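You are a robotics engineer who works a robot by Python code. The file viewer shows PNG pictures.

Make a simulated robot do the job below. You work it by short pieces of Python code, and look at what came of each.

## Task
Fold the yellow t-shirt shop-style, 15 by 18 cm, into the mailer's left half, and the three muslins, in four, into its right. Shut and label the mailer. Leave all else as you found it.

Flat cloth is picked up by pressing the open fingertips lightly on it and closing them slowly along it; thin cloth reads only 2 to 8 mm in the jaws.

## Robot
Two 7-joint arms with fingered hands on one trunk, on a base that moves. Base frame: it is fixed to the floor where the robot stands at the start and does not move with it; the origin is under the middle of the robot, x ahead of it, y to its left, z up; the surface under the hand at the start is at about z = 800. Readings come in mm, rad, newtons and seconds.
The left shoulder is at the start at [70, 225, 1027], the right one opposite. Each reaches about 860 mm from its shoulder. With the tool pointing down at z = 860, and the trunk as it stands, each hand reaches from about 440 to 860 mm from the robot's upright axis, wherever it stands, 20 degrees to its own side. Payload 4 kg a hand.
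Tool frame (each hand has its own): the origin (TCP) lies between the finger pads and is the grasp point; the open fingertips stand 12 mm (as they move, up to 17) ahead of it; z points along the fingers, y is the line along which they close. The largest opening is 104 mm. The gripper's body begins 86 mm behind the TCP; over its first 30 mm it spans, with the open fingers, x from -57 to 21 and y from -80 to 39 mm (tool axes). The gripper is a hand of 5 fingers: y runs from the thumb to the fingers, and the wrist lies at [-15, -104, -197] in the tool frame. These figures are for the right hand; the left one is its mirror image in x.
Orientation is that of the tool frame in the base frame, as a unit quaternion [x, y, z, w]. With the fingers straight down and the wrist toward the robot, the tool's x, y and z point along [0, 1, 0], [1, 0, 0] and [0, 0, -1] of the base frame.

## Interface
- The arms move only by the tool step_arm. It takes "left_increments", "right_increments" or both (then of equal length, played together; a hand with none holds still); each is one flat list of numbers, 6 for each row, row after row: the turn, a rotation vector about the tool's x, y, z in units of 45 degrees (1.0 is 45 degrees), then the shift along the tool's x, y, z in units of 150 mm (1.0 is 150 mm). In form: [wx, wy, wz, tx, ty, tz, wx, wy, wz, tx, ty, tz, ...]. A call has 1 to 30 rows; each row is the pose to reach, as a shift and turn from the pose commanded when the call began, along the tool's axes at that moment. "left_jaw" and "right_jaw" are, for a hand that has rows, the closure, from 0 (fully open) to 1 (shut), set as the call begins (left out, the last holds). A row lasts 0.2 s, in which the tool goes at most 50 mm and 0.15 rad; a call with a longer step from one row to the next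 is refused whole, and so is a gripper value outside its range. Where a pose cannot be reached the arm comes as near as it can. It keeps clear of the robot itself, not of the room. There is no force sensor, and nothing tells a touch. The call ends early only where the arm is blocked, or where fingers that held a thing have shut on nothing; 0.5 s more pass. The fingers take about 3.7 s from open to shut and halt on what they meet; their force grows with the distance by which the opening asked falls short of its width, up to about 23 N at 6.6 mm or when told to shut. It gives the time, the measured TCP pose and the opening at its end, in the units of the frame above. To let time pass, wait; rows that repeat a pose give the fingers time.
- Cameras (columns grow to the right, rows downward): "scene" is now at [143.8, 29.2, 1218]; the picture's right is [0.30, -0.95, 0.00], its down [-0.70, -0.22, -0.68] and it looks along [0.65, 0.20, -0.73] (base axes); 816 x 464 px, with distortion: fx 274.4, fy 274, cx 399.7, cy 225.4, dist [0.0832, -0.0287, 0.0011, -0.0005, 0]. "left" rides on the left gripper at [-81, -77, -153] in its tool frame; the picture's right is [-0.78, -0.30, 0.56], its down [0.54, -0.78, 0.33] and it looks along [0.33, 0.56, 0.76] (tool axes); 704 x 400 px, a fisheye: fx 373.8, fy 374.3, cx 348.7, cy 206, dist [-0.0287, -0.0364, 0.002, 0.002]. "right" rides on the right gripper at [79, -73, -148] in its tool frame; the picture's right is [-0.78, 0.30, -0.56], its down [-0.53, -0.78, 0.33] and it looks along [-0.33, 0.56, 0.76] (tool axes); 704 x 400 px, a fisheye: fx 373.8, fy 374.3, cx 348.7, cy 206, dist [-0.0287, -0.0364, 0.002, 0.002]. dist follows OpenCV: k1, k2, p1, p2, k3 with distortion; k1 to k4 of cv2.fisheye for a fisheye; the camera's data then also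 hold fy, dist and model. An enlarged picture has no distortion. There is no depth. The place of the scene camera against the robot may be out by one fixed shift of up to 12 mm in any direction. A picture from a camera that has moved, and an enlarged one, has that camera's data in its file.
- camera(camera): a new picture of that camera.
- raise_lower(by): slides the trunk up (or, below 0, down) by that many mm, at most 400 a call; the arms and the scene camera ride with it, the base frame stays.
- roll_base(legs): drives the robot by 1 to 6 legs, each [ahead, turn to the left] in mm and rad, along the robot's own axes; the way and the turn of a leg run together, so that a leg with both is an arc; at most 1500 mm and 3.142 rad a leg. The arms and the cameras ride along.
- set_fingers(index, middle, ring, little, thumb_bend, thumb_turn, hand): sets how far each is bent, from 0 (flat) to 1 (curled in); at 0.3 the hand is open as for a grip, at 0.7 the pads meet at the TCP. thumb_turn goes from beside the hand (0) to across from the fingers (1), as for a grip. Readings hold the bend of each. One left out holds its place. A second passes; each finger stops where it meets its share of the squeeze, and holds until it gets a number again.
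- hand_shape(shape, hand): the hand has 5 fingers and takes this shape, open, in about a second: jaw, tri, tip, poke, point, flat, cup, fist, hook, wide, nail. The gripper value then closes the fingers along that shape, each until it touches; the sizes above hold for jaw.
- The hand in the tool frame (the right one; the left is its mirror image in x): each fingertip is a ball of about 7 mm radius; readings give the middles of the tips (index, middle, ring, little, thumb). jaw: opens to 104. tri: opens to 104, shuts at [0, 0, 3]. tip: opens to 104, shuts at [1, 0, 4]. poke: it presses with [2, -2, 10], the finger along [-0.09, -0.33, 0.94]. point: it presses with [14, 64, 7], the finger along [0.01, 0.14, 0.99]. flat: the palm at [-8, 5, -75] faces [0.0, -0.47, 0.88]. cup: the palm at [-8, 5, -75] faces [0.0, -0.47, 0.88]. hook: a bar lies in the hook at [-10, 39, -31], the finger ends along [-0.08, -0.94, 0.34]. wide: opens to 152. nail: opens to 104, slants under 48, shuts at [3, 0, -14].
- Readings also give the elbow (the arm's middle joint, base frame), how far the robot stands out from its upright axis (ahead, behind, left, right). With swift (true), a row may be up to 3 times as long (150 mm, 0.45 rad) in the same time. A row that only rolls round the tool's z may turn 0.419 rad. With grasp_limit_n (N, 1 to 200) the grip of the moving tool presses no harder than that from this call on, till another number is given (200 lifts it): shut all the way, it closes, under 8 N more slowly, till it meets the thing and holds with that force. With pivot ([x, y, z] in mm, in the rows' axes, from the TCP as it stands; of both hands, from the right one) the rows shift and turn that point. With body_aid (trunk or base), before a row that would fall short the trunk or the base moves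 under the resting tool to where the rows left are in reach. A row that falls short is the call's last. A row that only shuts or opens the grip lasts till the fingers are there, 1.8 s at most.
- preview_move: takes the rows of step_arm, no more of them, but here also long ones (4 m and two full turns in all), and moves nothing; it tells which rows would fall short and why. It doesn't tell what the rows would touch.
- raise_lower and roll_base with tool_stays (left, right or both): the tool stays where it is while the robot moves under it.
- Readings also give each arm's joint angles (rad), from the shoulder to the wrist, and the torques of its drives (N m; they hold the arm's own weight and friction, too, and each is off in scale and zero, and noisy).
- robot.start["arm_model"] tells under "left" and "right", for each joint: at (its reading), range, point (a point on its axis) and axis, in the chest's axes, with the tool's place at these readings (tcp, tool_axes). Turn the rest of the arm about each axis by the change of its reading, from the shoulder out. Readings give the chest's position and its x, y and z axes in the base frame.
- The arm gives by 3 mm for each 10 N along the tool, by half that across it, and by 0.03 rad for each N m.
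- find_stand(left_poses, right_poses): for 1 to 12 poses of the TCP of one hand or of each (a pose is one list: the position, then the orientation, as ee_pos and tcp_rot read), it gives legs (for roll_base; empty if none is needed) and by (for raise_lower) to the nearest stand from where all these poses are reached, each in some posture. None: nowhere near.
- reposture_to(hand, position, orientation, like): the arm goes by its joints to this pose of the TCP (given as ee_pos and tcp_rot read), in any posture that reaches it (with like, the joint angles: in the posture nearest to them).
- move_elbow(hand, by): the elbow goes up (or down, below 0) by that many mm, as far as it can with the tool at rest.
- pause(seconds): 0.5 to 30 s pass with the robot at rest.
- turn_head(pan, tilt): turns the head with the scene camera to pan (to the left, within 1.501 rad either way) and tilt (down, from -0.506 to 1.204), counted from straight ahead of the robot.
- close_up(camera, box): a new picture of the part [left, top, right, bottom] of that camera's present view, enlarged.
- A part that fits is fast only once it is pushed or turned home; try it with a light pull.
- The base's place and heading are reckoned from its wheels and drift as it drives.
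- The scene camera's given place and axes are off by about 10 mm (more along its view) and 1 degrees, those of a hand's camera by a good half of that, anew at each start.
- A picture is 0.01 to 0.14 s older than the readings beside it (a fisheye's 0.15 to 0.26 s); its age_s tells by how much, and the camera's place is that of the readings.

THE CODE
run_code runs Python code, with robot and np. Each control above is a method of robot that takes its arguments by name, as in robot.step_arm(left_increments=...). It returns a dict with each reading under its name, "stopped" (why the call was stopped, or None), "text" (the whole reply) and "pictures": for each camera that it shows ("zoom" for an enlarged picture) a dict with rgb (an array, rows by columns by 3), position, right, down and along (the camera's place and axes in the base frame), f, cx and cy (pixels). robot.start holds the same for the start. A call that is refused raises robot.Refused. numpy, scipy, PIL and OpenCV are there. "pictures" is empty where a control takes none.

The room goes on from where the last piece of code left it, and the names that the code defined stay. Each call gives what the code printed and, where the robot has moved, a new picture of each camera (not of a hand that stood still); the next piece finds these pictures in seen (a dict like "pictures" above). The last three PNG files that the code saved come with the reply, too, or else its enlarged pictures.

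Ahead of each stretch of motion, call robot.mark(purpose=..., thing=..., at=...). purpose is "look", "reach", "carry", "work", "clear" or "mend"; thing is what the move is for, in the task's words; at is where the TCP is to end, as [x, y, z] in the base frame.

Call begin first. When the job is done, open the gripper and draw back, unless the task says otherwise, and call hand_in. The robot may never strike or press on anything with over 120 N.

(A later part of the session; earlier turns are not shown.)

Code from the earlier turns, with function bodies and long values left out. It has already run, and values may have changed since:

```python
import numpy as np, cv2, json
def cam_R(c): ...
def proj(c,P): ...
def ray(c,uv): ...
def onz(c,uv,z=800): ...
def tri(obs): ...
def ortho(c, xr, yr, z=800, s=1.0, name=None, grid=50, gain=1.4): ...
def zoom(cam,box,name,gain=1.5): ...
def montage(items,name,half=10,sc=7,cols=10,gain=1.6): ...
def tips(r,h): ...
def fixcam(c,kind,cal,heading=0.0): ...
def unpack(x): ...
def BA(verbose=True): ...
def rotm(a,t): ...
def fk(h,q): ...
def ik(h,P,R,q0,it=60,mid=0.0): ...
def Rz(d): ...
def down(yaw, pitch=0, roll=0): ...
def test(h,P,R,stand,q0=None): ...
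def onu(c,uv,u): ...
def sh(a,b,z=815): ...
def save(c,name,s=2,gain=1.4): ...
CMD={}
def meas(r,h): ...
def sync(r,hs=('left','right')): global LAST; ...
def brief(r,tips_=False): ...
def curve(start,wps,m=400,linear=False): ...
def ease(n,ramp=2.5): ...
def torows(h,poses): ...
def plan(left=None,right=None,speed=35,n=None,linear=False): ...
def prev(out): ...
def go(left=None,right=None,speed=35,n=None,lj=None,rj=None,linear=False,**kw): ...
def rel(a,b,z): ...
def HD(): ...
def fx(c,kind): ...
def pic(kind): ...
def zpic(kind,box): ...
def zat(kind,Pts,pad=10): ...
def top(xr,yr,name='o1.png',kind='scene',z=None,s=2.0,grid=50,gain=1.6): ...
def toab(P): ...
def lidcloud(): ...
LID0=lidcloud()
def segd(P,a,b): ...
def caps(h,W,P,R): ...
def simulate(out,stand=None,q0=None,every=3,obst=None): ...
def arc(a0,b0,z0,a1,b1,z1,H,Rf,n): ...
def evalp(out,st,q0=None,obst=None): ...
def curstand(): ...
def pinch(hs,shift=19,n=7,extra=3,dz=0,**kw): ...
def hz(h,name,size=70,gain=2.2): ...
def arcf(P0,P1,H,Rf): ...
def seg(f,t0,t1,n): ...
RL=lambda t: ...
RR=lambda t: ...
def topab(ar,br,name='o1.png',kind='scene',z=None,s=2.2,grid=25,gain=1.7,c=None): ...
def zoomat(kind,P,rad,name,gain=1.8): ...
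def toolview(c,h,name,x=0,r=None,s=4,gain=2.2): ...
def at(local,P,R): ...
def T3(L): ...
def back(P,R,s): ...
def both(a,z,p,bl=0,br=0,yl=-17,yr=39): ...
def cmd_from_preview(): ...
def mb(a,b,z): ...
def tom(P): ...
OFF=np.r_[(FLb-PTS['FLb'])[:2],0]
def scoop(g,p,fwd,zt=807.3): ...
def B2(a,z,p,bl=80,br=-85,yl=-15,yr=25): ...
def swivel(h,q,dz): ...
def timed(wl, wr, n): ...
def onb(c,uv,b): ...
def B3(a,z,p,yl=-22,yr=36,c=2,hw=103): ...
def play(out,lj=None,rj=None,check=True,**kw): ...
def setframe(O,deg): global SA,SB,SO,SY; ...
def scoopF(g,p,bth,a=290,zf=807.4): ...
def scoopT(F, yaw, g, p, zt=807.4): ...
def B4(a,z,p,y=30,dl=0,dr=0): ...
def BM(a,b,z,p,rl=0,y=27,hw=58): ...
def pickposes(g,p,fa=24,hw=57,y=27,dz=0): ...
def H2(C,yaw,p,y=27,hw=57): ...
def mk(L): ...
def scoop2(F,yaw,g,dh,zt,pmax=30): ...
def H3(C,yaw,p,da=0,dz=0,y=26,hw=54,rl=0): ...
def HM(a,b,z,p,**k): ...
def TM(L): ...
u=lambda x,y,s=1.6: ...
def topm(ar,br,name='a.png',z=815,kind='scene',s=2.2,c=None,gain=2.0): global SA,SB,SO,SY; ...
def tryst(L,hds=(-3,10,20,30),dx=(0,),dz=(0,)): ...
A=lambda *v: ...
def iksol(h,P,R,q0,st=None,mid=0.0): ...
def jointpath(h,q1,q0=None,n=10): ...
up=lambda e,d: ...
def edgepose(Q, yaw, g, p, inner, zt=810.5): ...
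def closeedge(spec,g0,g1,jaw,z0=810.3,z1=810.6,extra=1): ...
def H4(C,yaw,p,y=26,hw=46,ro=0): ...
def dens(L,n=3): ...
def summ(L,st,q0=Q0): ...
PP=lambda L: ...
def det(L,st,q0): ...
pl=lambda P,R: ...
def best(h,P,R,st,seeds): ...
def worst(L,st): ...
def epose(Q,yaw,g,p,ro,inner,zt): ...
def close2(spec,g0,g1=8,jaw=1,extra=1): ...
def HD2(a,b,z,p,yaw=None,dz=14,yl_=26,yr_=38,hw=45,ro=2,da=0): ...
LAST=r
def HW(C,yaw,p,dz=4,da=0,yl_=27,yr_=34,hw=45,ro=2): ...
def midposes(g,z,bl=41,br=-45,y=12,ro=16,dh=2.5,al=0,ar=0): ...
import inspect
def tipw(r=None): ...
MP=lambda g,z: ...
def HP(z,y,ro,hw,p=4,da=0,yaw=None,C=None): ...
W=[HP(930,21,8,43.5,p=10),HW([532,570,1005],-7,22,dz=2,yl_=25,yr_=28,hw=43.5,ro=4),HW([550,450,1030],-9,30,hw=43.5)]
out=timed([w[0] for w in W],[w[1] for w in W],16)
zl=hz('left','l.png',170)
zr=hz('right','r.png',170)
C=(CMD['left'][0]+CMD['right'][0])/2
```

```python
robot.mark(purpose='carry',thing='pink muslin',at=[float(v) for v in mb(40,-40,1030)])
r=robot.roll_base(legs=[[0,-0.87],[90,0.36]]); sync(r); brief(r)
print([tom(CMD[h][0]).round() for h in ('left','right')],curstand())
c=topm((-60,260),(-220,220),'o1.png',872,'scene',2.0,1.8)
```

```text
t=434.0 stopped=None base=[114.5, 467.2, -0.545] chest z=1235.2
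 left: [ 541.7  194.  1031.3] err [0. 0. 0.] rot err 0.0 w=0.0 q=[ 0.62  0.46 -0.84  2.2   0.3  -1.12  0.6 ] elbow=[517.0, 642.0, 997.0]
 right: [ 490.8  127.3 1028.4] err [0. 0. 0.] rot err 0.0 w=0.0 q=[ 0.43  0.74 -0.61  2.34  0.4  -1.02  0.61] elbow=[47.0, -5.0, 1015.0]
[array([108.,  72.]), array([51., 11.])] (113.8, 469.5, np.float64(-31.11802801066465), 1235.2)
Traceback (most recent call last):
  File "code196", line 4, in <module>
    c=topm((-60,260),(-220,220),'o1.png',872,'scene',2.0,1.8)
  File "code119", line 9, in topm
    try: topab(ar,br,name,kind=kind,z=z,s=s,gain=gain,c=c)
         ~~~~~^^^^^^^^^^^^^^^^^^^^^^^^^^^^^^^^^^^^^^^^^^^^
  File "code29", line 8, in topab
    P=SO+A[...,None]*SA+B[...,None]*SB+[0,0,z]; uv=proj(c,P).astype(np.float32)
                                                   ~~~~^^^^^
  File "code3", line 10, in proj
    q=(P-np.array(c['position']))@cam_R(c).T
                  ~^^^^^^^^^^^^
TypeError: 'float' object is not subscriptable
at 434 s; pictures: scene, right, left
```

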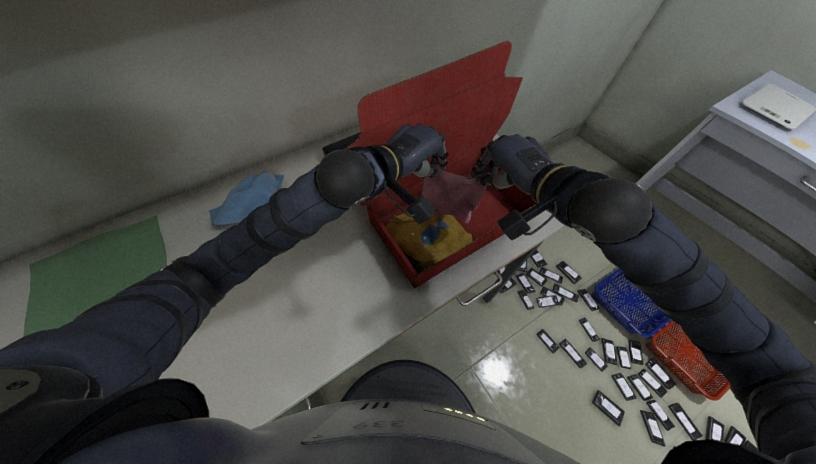

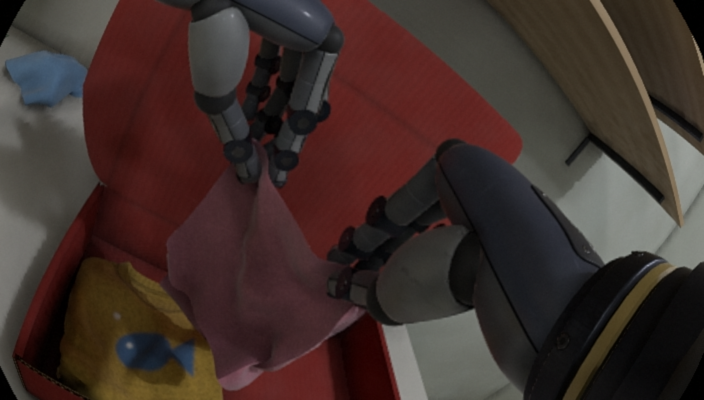

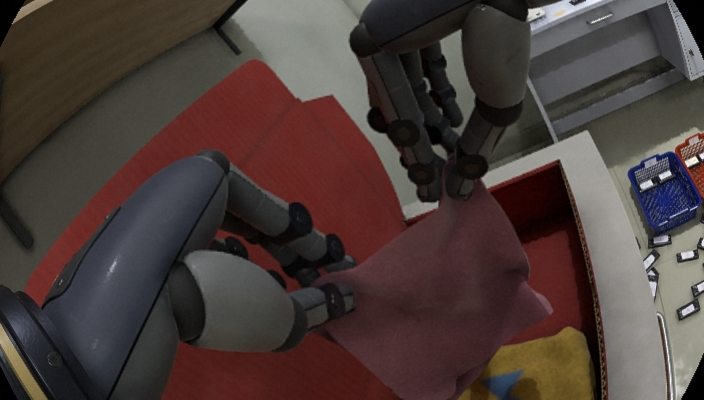

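```python
c=topm((-80,260),(-220,220),'o1.png',z=872,s=2.0,gain=1.9)
b=-85
def HB(a,z,p,dz=4,yl_=26,yr_=32,ro=3,b=b,yaw=None,da=0): return HD2(a,b,z,p,dz=dz,hw=43.5,yl_=yl_,yr_=yr_,ro=ro,yaw=yaw,da=da)
W1=[HB(15,1022,30,b=-20,yaw=-18),HB(-22,995,28,b=-70,yaw=-3),HB(-28,950,22)]
out=timed([w[0] for w in W1],[w[1] for w in W1],14)
res,arms,q1=evalp(out,curstand()); print(res,arms,q1); print(prev(out)[:300])
W2=dens([W1[-1],HB(20,938,18),HB(65,915,14),HB(110,882,10),HB(150,838,6)],3)
print(evalp(mk(W2),curstand(),q0=q1))
```

```text
{'left': [0, (0.03, 2), (61, 'palm-lid')], 'right': [0, (0.18, 4), (65, 'fing-lid')]} (34, 'cam-cam') {'left': array([ 0.536, -0.369, -1.184,  1.5  , -0.643, -1.727,  1.212]), 'right': array([ 0.554,  1.02 , -0.593,  1.577,  2.025, -1.058, -1.121])}
every row is in reach
left fingertips at the last pose, as now bent (base frame): [[422.0, 55.0, 951.0], [427.0, 73.0, 950.0], [428.0, 92.0, 951.0], [431.0, 108.0, 962.0], [412.0, 66.0, 946.0]]
right fingertips at the last pose, as now bent (base frame): [[426.0, -10.0, 946.0], [436.0, -25.0, 946.0]
({'left': [0, (0.03, 2), (11, 'palm-lid')], 'right': [0, (0.7, 4), (10, 'palm-lid')]}, (-2, 'cam-cam'), {'left': array([ 0.762, -0.101, -1.028,  1.178, -0.084, -1.341,  1.216]), 'right': array([ 0.981,  0.361, -0.865,  0.738,  1.582, -1.116, -1.167])})
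at 435 s; pictures: scene, o1.png
```

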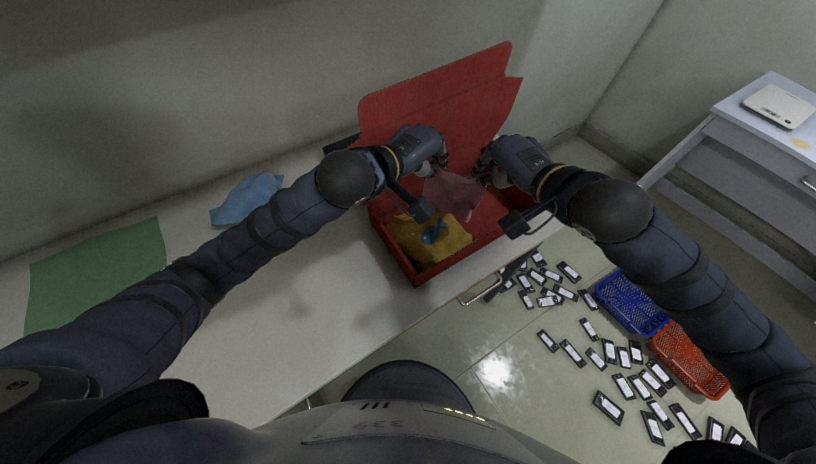

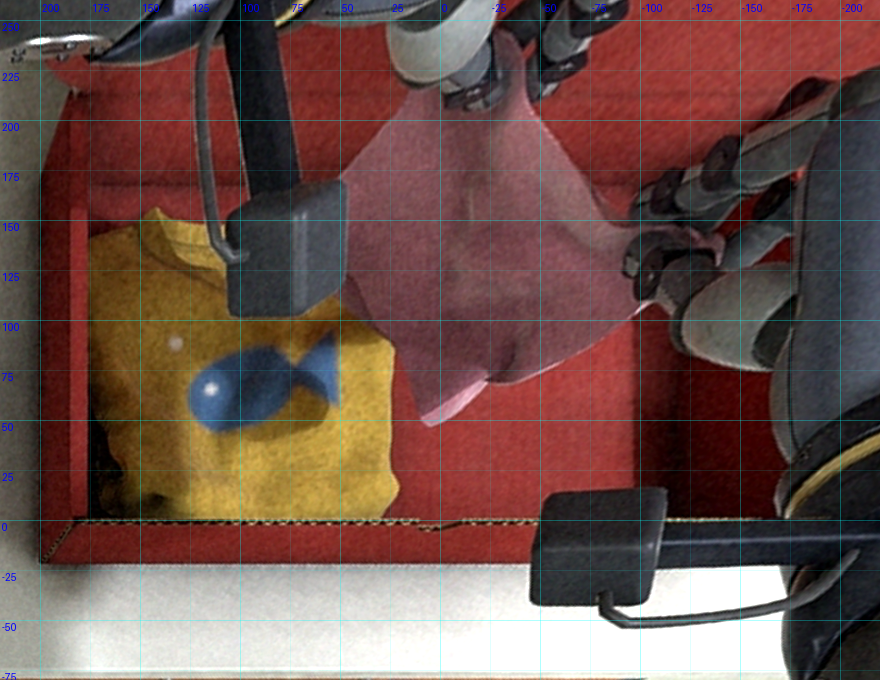

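```python
def HB(a,z,p,dz=4,yl_=28,yr_=32,ro=4,b=-85,yaw=None,da=0): return HD2(a,b,z,p,dz=dz,hw=43.5,yl_=yl_,yr_=yr_,ro=ro,yaw=yaw,da=da)
W1=[HB(15,1024,30,b=-15,yaw=-20),HB(-25,1000,28,b=-68,yaw=-3),HB(-30,952,22)]
out=timed([w[0] for w in W1],[w[1] for w in W1],14)
robot.mark(purpose='carry',thing='pink muslin',at=[float(v) for v in HB(150,838,6)[0][0]])
play(out)
C=(CMD['left'][0]+CMD['right'][0])/2
zoomat('scene',C-[0,0,60],140,'s.png',1.8)
zl=hz('left','l.png',190); zr=hz('right','r.png',190)
```

```text
t=439.5 stopped=None base=[114.5, 467.2, -0.545] chest z=1235.8
 left: [415.1  64.8 955.3] err [-1.8 -1.4  1.3] rot err 0.3 w=0.0 q=[ 0.96 -0.26 -1.53  1.53 -0.09 -1.86  1.63] elbow=[455.0, 403.0, 1058.0]
 right: [423.7 -18.2 950.5] err [-1.   2.2  0.5] rot err 0.4 w=0.0 q=[ 0.57  1.03 -0.62  1.57  2.06 -1.06 -1.13] elbow=[8.0, -54.0, 1094.0]
  >> left joints allow a turn about the tool's z of: [3.142, 0.0] | right joints allow a turn about the tool's z of: [0.698, -2.269]
at 440 s; pictures: scene, right, left, s.png, l.png, r.png
```

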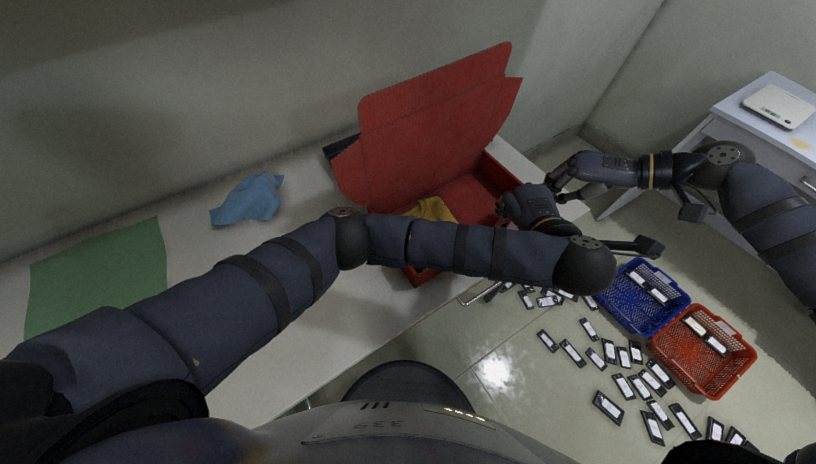

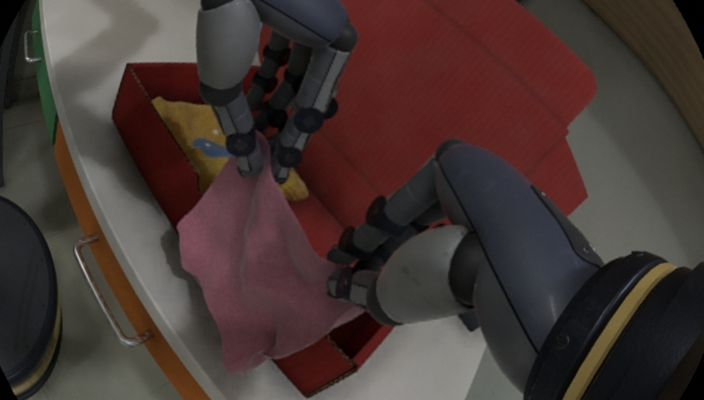

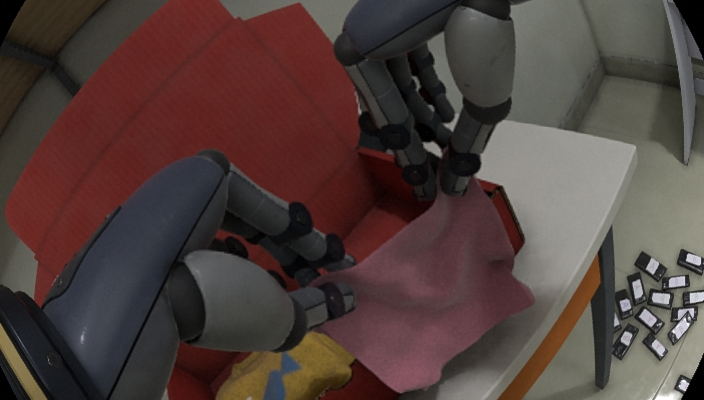

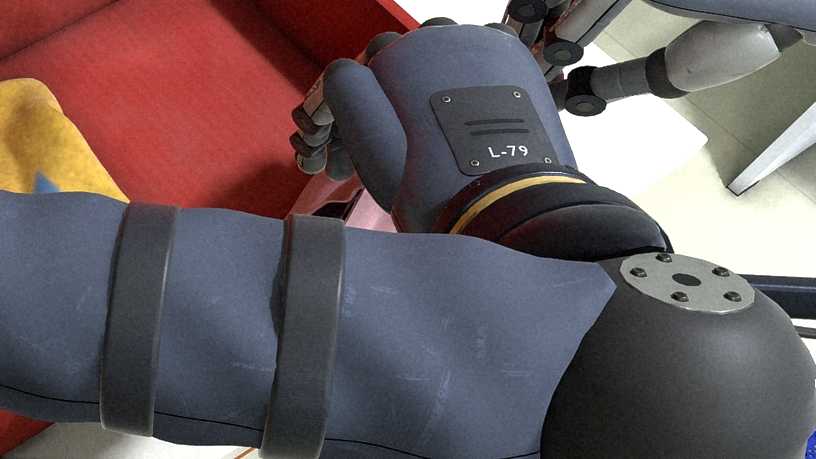

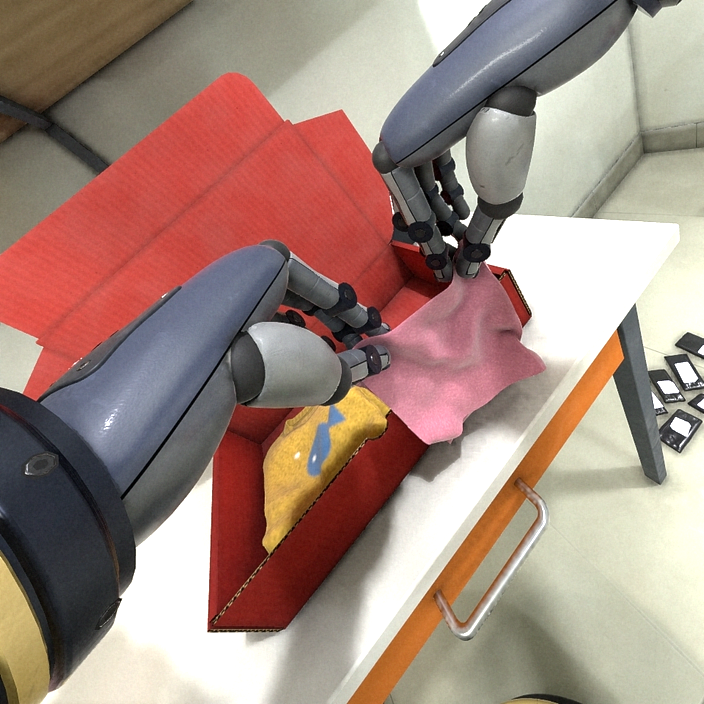

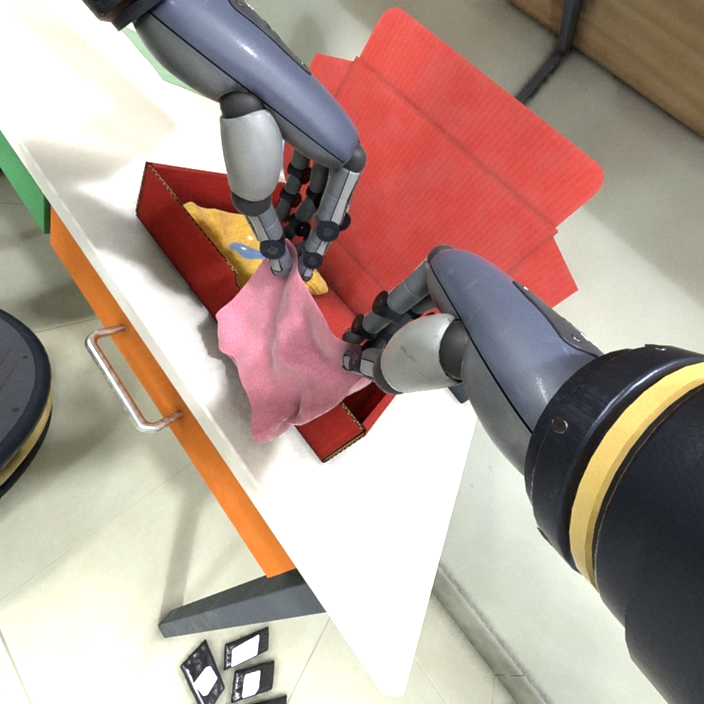

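```python
W2=[HB(20,938,20),HB(65,914,17),HB(110,880,14),HB(150,838,10)]
out=timed([w[0] for w in W2],[w[1] for w in W2],14)
q=simulate(out,every=1)
print(prev(out))
LW=LID0+OFF
def elbclr(out):
    st=curstand(); Rc=Rz(st[2]); o=np.array([st[0],st[1],st[3]]); q=np.array(LAST['left_joint angles'])
    for P,R in out['left']:
        q,ep,er,pts=ik('left',Rc.T@(P-o),Rc.T@R,q); W=pts@Rc.T+o; cc=caps('left',W,P,R)
        print(W[3].round(),W[5].round(),{k:round(segd(LW,a,b).min()-rr) for k,(a,b,rr) in cc.items() if k in('upper','fore','wrist')})
elbclr(out)
```

```text
0 | l e0 m0.16(q2) elb[ 459.  407. 1056.] clr 71 fing-lid | r e0 m0.82(q5) elb[  13.  -54. 1092.] clr 66 fing-lid | arms 44 cam-cam
 1 | l e0 m0.18(q2) elb[ 464.  412. 1055.] clr 67 fing-lid | r e0 m0.86(q5) elb[  25.  -53. 1086.] clr 63 fing-lid | arms 43 cam-cam
 2 | l e0 m0.22(q2) elb[ 473.  421. 1053.] clr 64 fing-lid | r e0 m0.91(q6) elb[  44.  -51. 1079.] clr 59 fing-lid | arms 42 cam-cam
 3 | l e0 m0.25(q2) elb[ 480.  430. 1052.] clr 63 fing-lid | r e0 m0.90(q6) elb[  63.  -48. 1074.] clr 59 fing-lid | arms 40 cam-cam
 4 | l e0 m0.28(q2) elb[ 487.  438. 1050.] clr 64 fing-lid | r e0 m0.89(q6) elb[  83.  -44. 1070.] clr 58 fing-lid | arms 38 cam-cam
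 5 | l e0 m0.31(q2) elb[ 493.  445. 1049.] clr 67 fing-lid | r e0 m0.89(q6) elb[ 101.  -40. 1066.] clr 51 fing-lid | arms 35 cam-cam
 6 | l e0 m0.34(q2) elb[ 498.  452. 1048.] clr 73 fing-lid | r e0 m0.88(q6) elb[ 120.  -35. 1064.] clr 43 fing-lid | arms 33 cam-cam
 7 | l e0 m0.36(q2) elb[ 502.  458. 1047.] clr 82 fing-lid | r e0 m0.88(q6) elb[ 138.  -29. 1062.] clr 36 fing-lid | arms 31 cam-cam
 8 | l e0 m0.38(q2) elb[ 505.  464. 1046.] clr 67 palm-lid | r e0 m0.88(q6) elb[ 157.  -21. 1061.] clr 29 fing-lid | arms 28 cam-cam
 9 | l e0 m0.39(q2) elb[ 507.  468. 1045.] clr 52 palm-lid | r e0 m0.88(q6) elb[ 175.  -14. 1061.] clr 24 fing-lid | arms 26 cam-cam
10 | l e0 m0.40(q2) elb[ 509.  471. 1044.] clr 38 palm-lid | r e0 m0.88(q2) elb[ 195.   -5. 1062.] clr 21 fing-lid | arms 23 cam-cam
11 | l e0 m0.41(q2) elb[ 509.  473. 1043.] clr 23 palm-lid | r e0 m0.77(q4) elb[ 215.    6. 1065.] clr 19 fing-lid | arms 20 cam-cam
12 | l e0 m0.41(q2) elb[ 509.  473. 1043.] clr 15 palm-lid | r e0 m0.69(q4) elb[ 228.   14. 1068.] clr 14 palm-lid | arms 18 cam-cam
13 | l e0 m0.41(q2) elb[ 509.  473. 1043.] clr 13 palm-lid | r e0 m0.66(q4) elb[ 232.   16. 1068.] clr 12 palm-lid | arms 17 cam-cam
every row is in reach
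left fingertips at the last pose, as now bent (base frame): [[598.0, 74.0, 838.0], [604.0, 92.0, 837.0], [606.0, 110.0, 839.0], [612.0, 126.0, 850.0], [589.0, 85.0, 837.0]]
right fingertips at the last pose, as now bent (base frame): [[603.0, 9.0, 833.0], [612.0, -6.0, 833.0], [616.0, -24.0, 835.0], [629.0, -36.0, 846.0], [596.0, -5.0, 831.0]]
[ 459.  407. 1056.] [ 276.  159. 1096.] {'upper': 119, 'fore': 127, 'wrist': 160}
[ 464.  412. 1055.] [ 288.  160. 1095.] {'upper': 115, 'fore': 123, 'wrist': 153}
[ 473.  421. 1053.] [ 307.  161. 1092.] {'upper': 110, 'fore': 118, 'wrist': 141}
[ 480.  430. 1052.] [ 326.  162. 1088.] {'upper': 106, 'fore': 114, 'wrist': 130}
[ 487.  438. 1050.] [ 346.  163. 1084.] {'upper': 103, 'fore': 111, 'wrist': 120}
[ 493.  445. 1049.] [ 365.  164. 1077.] {'upper': 101, 'fore': 109, 'wrist': 110}
[ 498.  452. 1048.] [ 383.  164. 1070.] {'upper': 100, 'fore': 106, 'wrist': 101}
[ 502.  458. 1047.] [ 401.  165. 1062.] {'upper': 100, 'fore': 102, 'wrist': 93}
[ 505.  464. 1046.] [ 419.  165. 1053.] {'upper': 101, 'fore': 99, 'wrist': 86}
[ 507.  468. 1045.] [ 435.  165. 1044.] {'upper': 102, 'fore': 95, 'wrist': 81}
[ 509.  471. 1044.] [ 452.  165. 1034.] {'upper': 103, 'fore': 90, 'wrist': 77}
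[ 509.  473. 1043.] [ 469.  165. 1024.] {'upper': 103, 'fore': 85, 'wrist': 76}
[ 509.  473. 1043.] [ 478.  165. 1017.] {'upper': 104, 'fore': 83, 'wrist': 76}
[ 509.  473. 1043.] [ 481.  165. 1015.] {'upper': 104, 'fore': 82, 'wrist': 73}
at 440 s; pictures: scene
```

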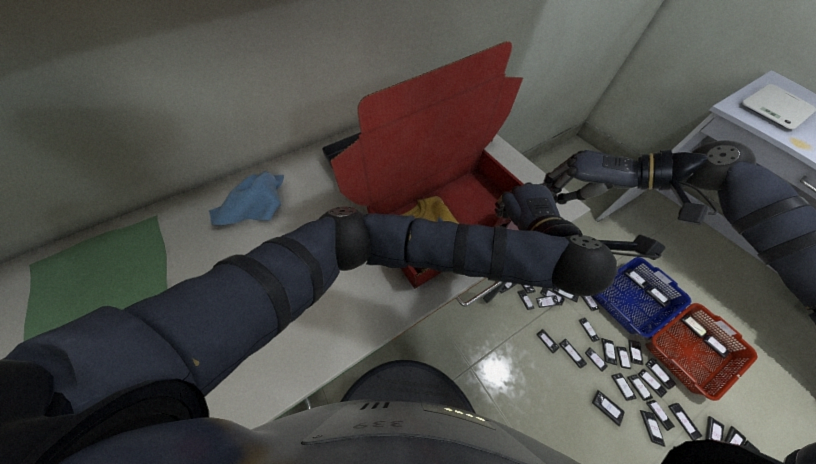

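```python
play(out)
zl=hz('left','l.png',190); zr=hz('right','r.png',190)
c=topm((-40,240),(-200,60),'o1.png',z=815,s=2.6,gain=2.2)
```

```text
t=443.2 stopped=None base=[114.5, 467.2, -0.545] chest z=1234.8
 left: [593.9  83.  841.2] err [-2.  -2.3  1.2] rot err 0.4 w=0.0 q=[ 1.    0.01 -1.46  1.23  0.17 -1.29  1.55] elbow=[519.0, 469.0, 1057.0]
 right: [602.8   1.4 837.5] err [-0.8  2.8  1.5] rot err 0.5 w=0.0 q=[ 0.98  0.37 -0.88  0.71  1.7  -1.11 -1.23] elbow=[231.0, 13.0, 1071.0]
  >> left joints allow a turn about the tool's z of: [1.222, -0.698] | right joints allow a turn about the tool's z of: [2.793, -0.175]
at 443 s; pictures: scene, right, left, l.png, r.png, o1.png
```

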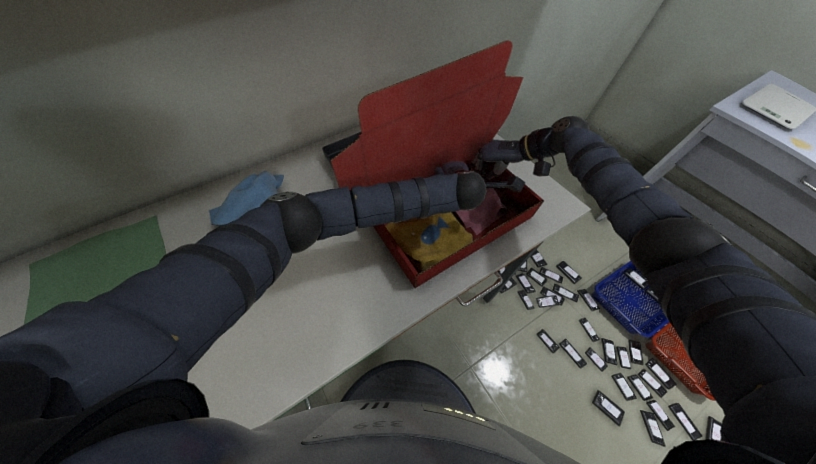

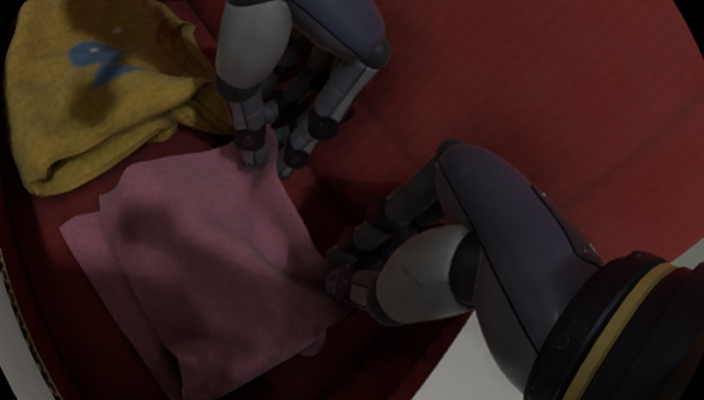

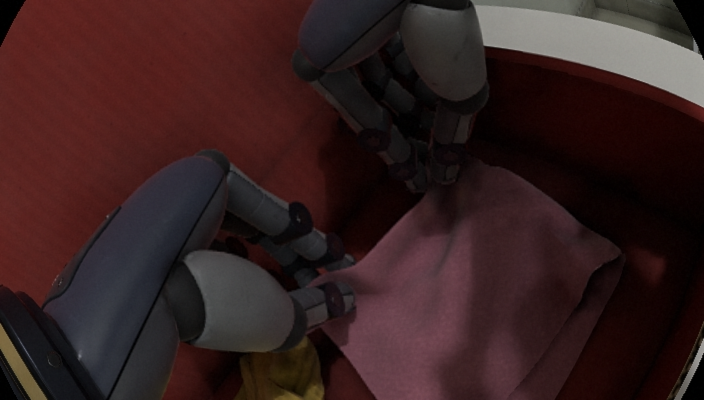

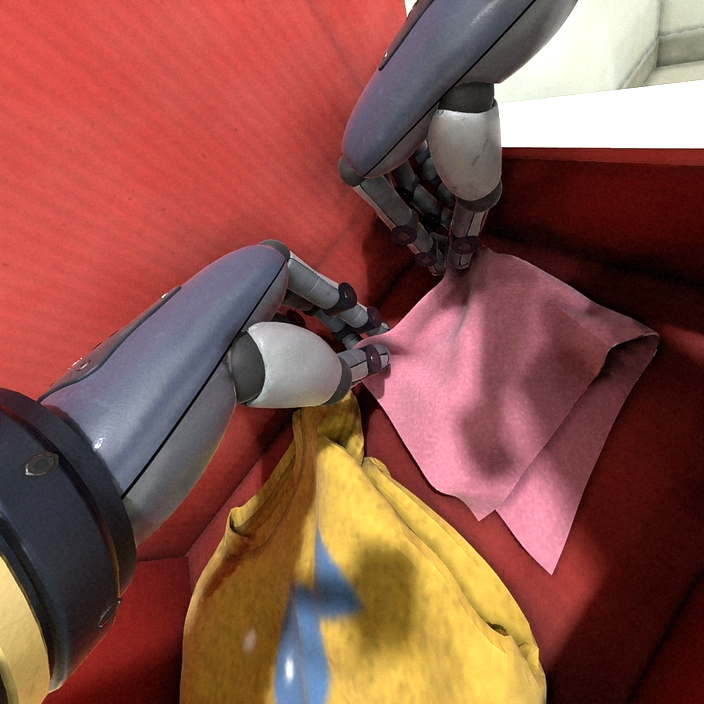

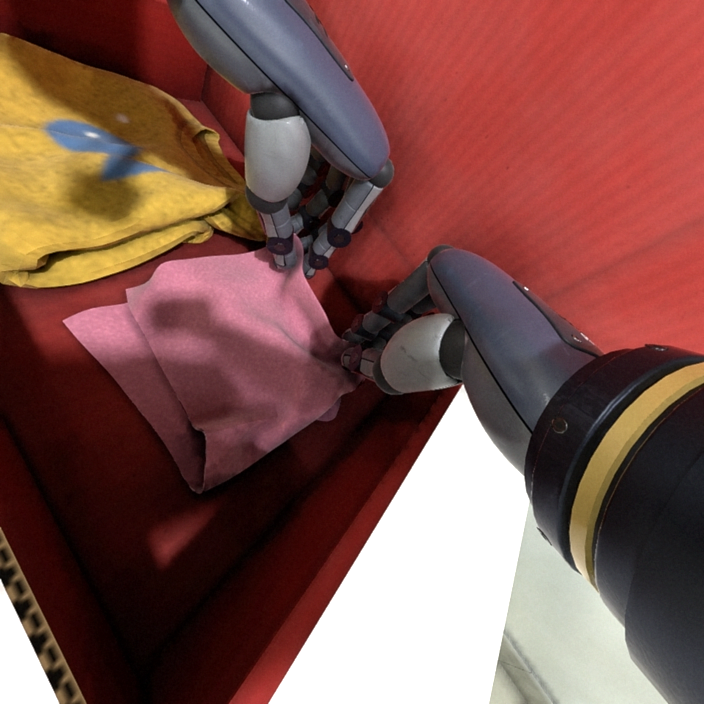

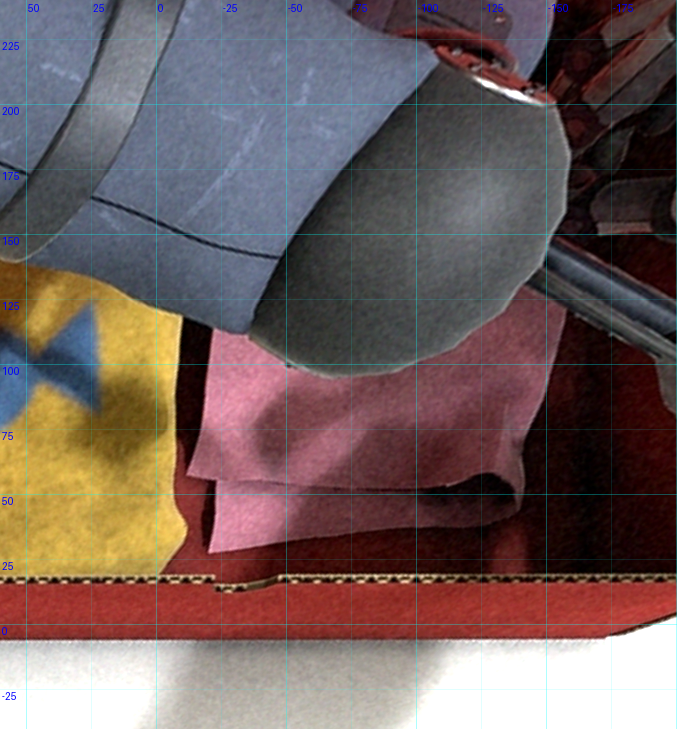

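```python
Pq=HB(153,830,10)
go(left=[Pq[0]],right=[Pq[1]],n=2,show=False)
robot.mark(purpose='clear',thing='pink muslin',at=[float(v) for v in HB(110,935,24)[0][0]])
Pq2=HB(154,833,10)
play({'left':[Pq[0]]*3+[Pq2[0]],'right':[Pq[1]]*3+[Pq2[1]]},lj=0.76,rj=0.76,tips_=True)
zl=hz('left','l.png',150); zr=hz('right','r.png',150)
```

```text
t=445.9 stopped=None base=[114.5, 467.2, -0.545] chest z=1234.8
 left: [599.2  85.4 835.3] err [-0.7 -0.3  0.3] rot err 0.3 w=26.2 q=[ 0.99  0.02 -1.46  1.22  0.17 -1.27  1.54] elbow=[519.0, 471.0, 1055.0]
    tips [[-5.4, 18.8, 4.0], [11.3, 20.2, 3.7], [27.3, 20.2, -0.3], [41.6, 21.9, -11.6], [-0.5, -19.3, 3.6]] bend [0.61, 0.6, 0.6, 0.6, 0.6, 1.0]
 right: [606.5  -1.  831. ] err [-1.1 -0.1  0. ] rot err 0.3 w=25.5 q=[ 0.99  0.34 -0.88  0.65  1.7  -1.11 -1.27] elbow=[238.0, 18.0, 1072.0]
    tips [[6.7, 20.2, 3.3], [-10.7, 20.2, 4.4], [-26.8, 19.7, 1.3], [-41.9, 22.2, -12.2], [0.4, -20.2, 3.2]] bend [0.6, 0.6, 0.6, 0.6, 0.6, 1.0]
  >> left joints allow a turn about the tool's z of: [1.047, -0.698] | right joints allow a turn about the tool's z of: [2.793, -0.175]
at 446 s; pictures: scene, right, left, l.png, r.png
```

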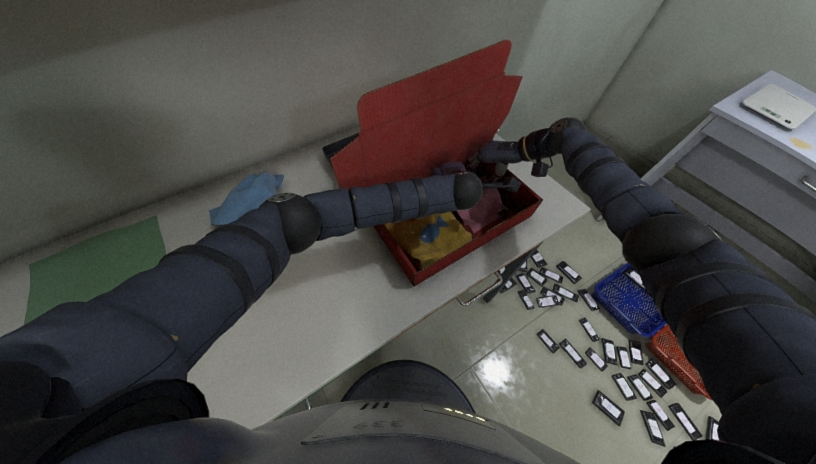

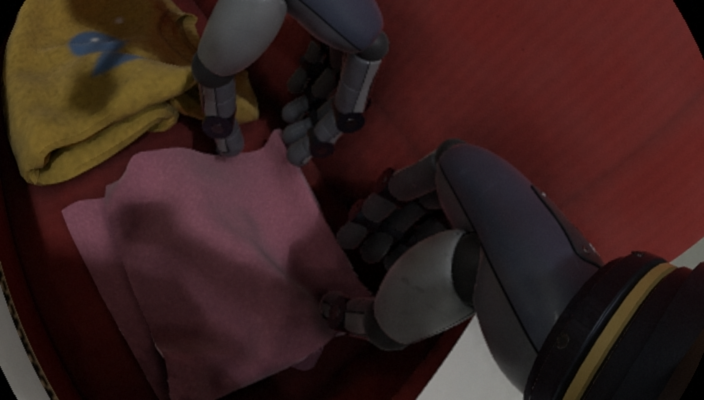

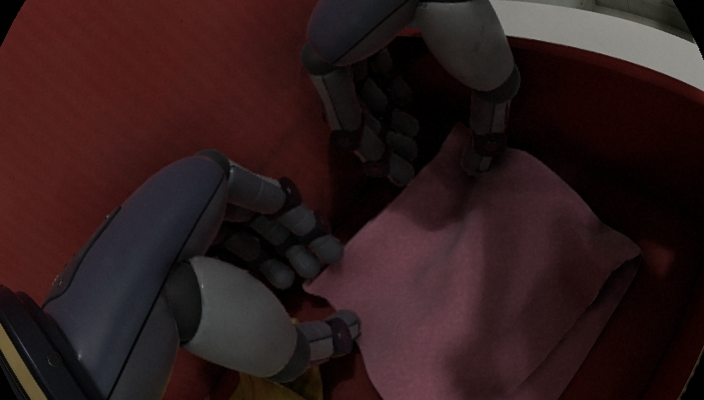

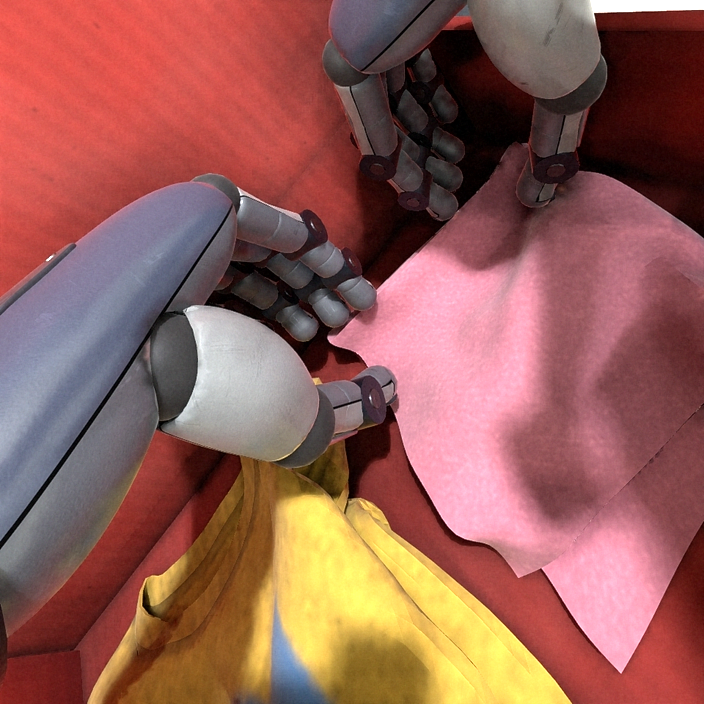

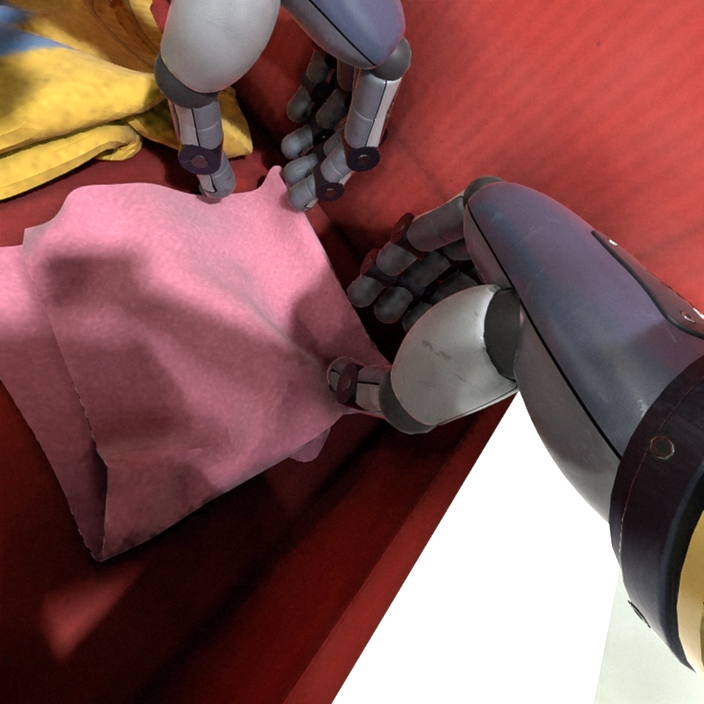

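```python
w1=HB(150,875,11); w2=HB(105,950,22)
hd=curstand()[2]
Lh=(mb(20,215,1000),down(-58,28,-4)); Rh=(mb(-45,-95,1010),down(8,30,4))
Lm=(mb(55,70,995),down(-40,28,-4)); Rm=(mb(30,-118,995),down(22,28,4))
out=timed([w1[0],w2[0],Lm,Lh],[w1[1],w2[1],Rm,Rh],17)
q=simulate(out); print(q); print(prev(out)[:200])
```

```text
2 | l e0 m0.44(q2) elb[ 530.  472. 1070.] clr 17 palm-lid | r e0 m0.82(q4) elb[ 215.   -3. 1077.] clr 16 palm-lid | arms 22 cam-cam
 5 | l e0 m0.40(q6) elb[ 530.  459. 1083.] clr 72 palm-lid | r e0 m0.87(q6) elb[ 143.  -32. 1069.] clr 71 palm-lid | arms 46 cam-cam
 8 | l e0 m0.34(q6) elb[ 561.  517. 1083.] clr 101 fore-lid | r e0 m0.94(q4) elb[  60.  -45. 1069.] clr 111 fing-lid | arms 114 fing-fing
11 | l e0 m0.17(q4) elb[ 579.  595. 1080.] clr 123 fing-lid | r e0 m0.67(q4) elb[ -13.  -48. 1089.] clr 118 fing-lid | arms 191 fing-fing
14 | l e58 m0.02(q4) elb[ 519.  724. 1019.] clr 116 fing-lid | r e0 m0.44(q4) elb[ -72.  -49. 1140.] clr 128 fing-lid | arms 231 cam-upper
16 | l e92 m0.02(q4) elb[ 493.  770. 1018.] clr 120 fing-lid | r e0 m0.39(q4) elb[ -84.  -50. 1161.] clr 131 fing-lid | arms 243 cam-upper
{'left': array([ 0.396,  0.819, -1.112,  2.493, -0.146, -1.273,  1.011]), 'right': array([ 0.146,  1.357, -0.391,  2.124,  1.605, -0.331, -0.306])}
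left hand would fall short: row 14, 15, 16, 17 (row 14: joint 4 at its end (1 is at the shoulder); short by 9.0 mm and 0.017 rad; the last pose is in reach with the trunk moved by 100.0 mm; with body_
at 446 s; pictures: scene
```

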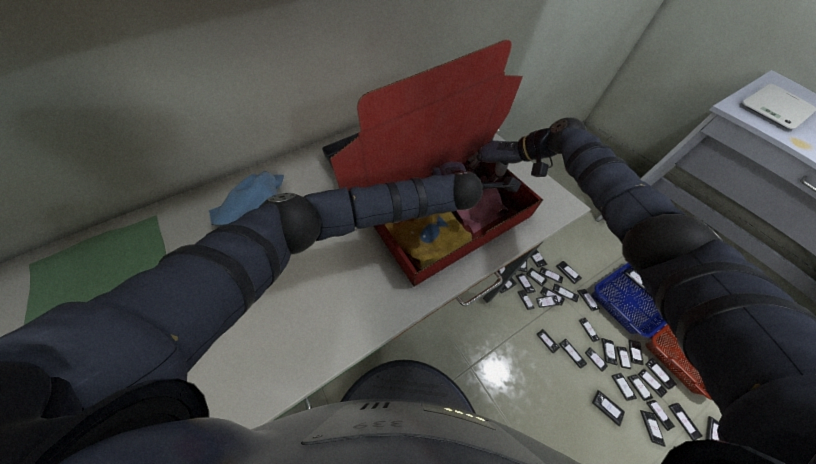

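```python
Lh=(mb(85,120,1000),down(-52,16,-4)); Rh=(mb(10,-95,1005),down(8,24,4))
Lm=(mb(85,50,990),down(-38,22,-4)); Rm=(mb(45,-112,990),down(20,25,4))
out=timed([w1[0],w2[0],Lm,Lh],[w1[1],w2[1],Rm,Rh],14)
res,arms,q=evalp(out,curstand()); print(res,arms,q)
robot.mark(purpose='clear',thing='pink muslin',at=[float(v) for v in Lh[0]])
play(out)
cl=pic('left'); cr=pic('right'); save(cl,'l.png',1.6,2.2); save(cr,'r.png',1.6,2.2)
c=topm((-40,240),(-200,200),'o1.png',z=815,s=2.4,gain=2.2)
```

```text
{'left': [0, (0.22, 4), (9, 'palm-lid')], 'right': [0, (0.5, 4), (10, 'palm-lid')]} (17, 'cam-cam') {'left': array([ 1.135,  0.617, -1.418,  2.293,  0.373, -1.365,  1.299]), 'right': array([ 0.524,  1.117, -0.614,  2.017,  1.312, -0.636, -0.054])}
t=449.2 stopped=None base=[114.5, 467.2, -0.545] chest z=1234.8
 left: [ 512.6  238.8 1000.6] err [-0.8 -0.1  0.6] rot err 0.2 w=26.2 q=[ 1.15  0.62 -1.43  2.3   0.38 -1.36  1.31] elbow=[599.0, 643.0, 1123.0]
 right: [ 461.    17.1 1005.7] err [-0.6 -0.1  0.7] rot err 0.3 w=25.5 q=[ 0.62  1.18 -0.75  2.02  1.33 -0.56 -0.02] elbow=[-18.0, -64.0, 1130.0]
  >> left joints allow a turn about the tool's z of: [1.047, -0.698] | right joints allow a turn about the tool's z of: [2.618, -3.142]
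at 449 s; pictures: scene, right, left, l.png, r.png, o1.png
```

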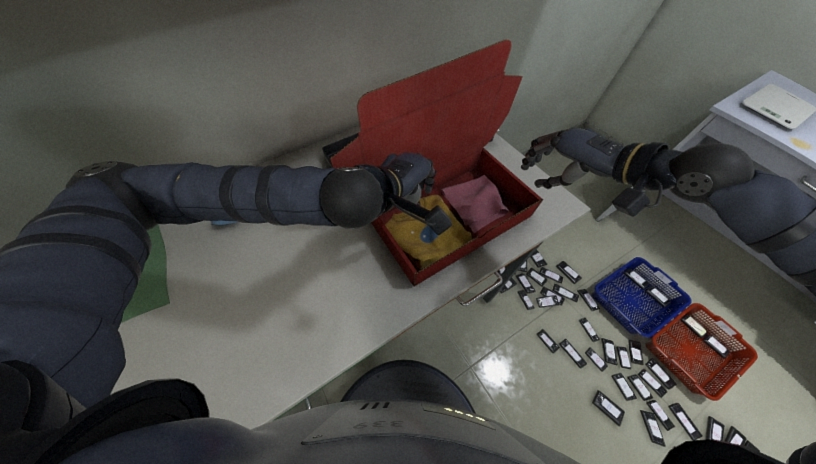

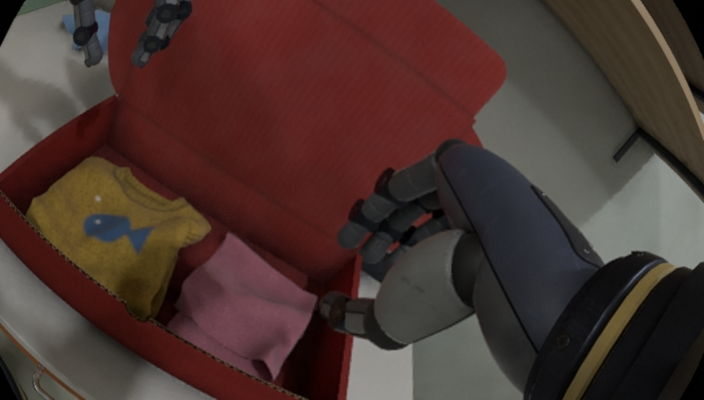

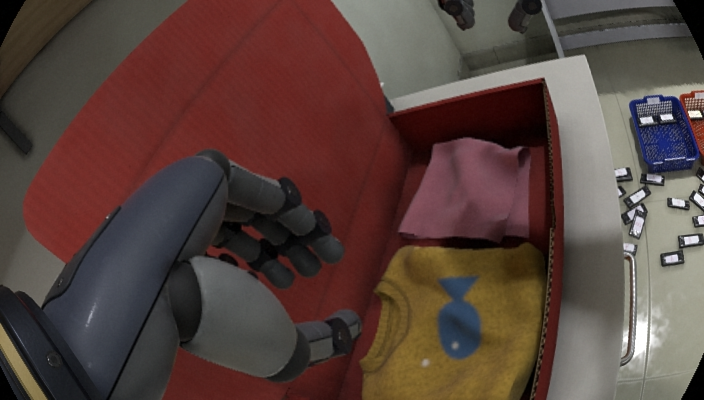

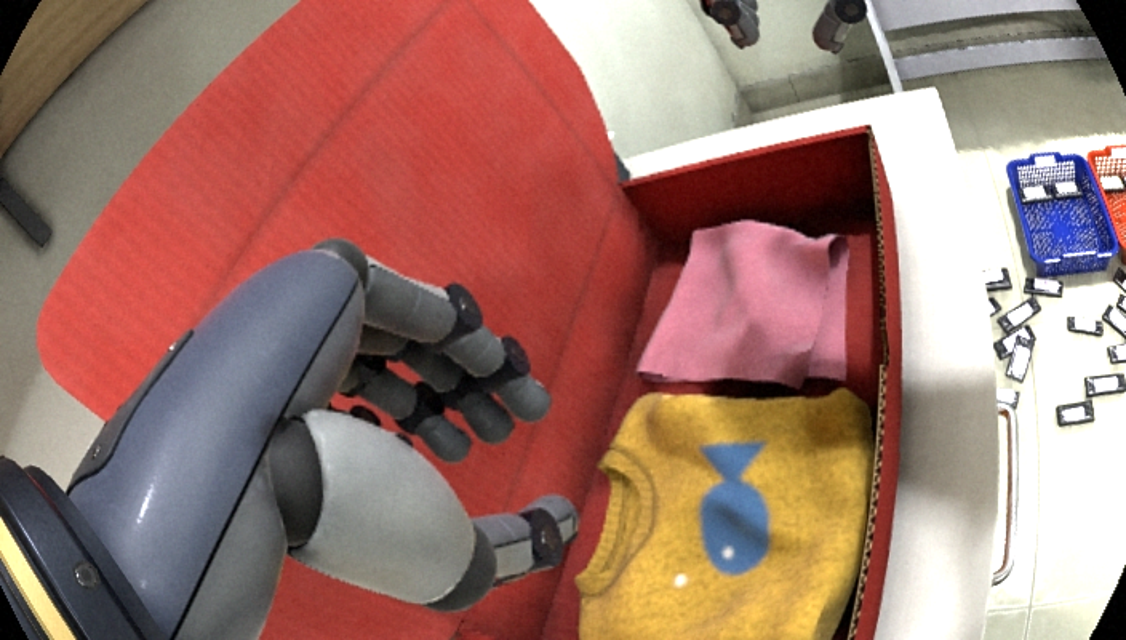

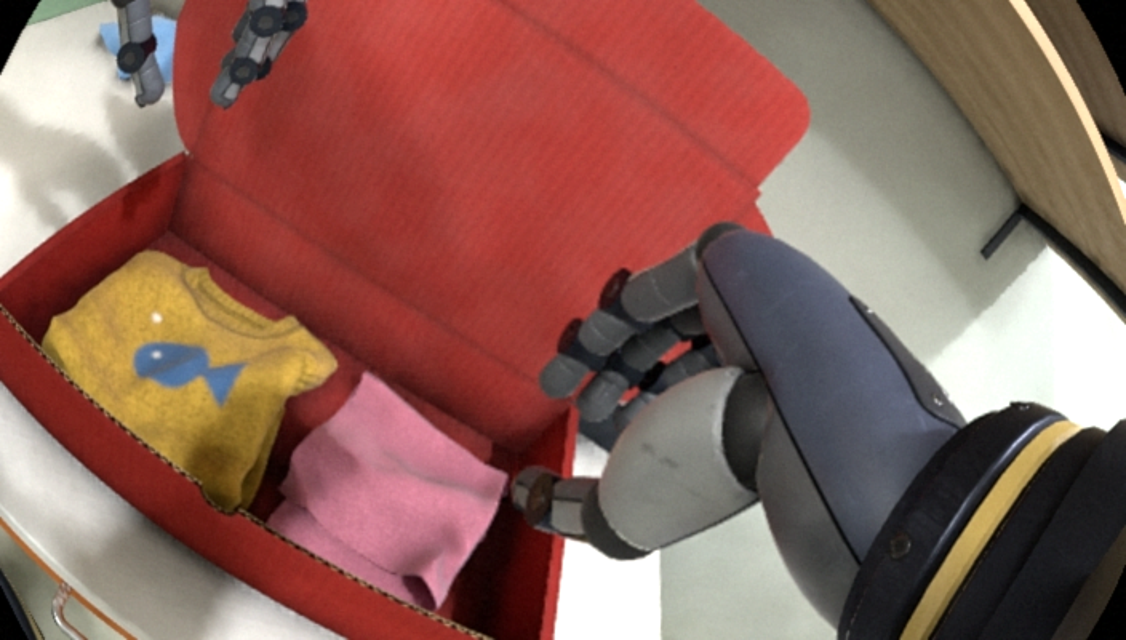

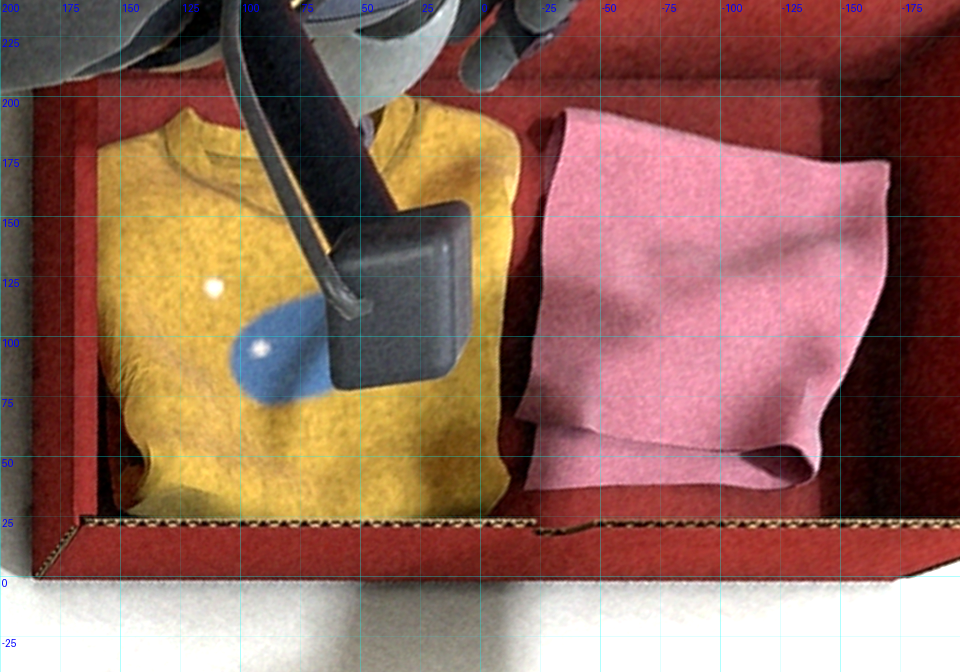

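```python
c=topm((-40,240),(-200,200),'o1.png',z=872,s=2.4,gain=2.2)
topm((-10,230),(-40,200),'o2.png',z=822,s=3,gain=2.4,kind='left')
topm((-10,230),(-40,200),'o3.png',z=822,s=3,gain=2.6,kind='right')
```

```text
at 449 s; pictures: o1.png, o2.png, o3.png
```

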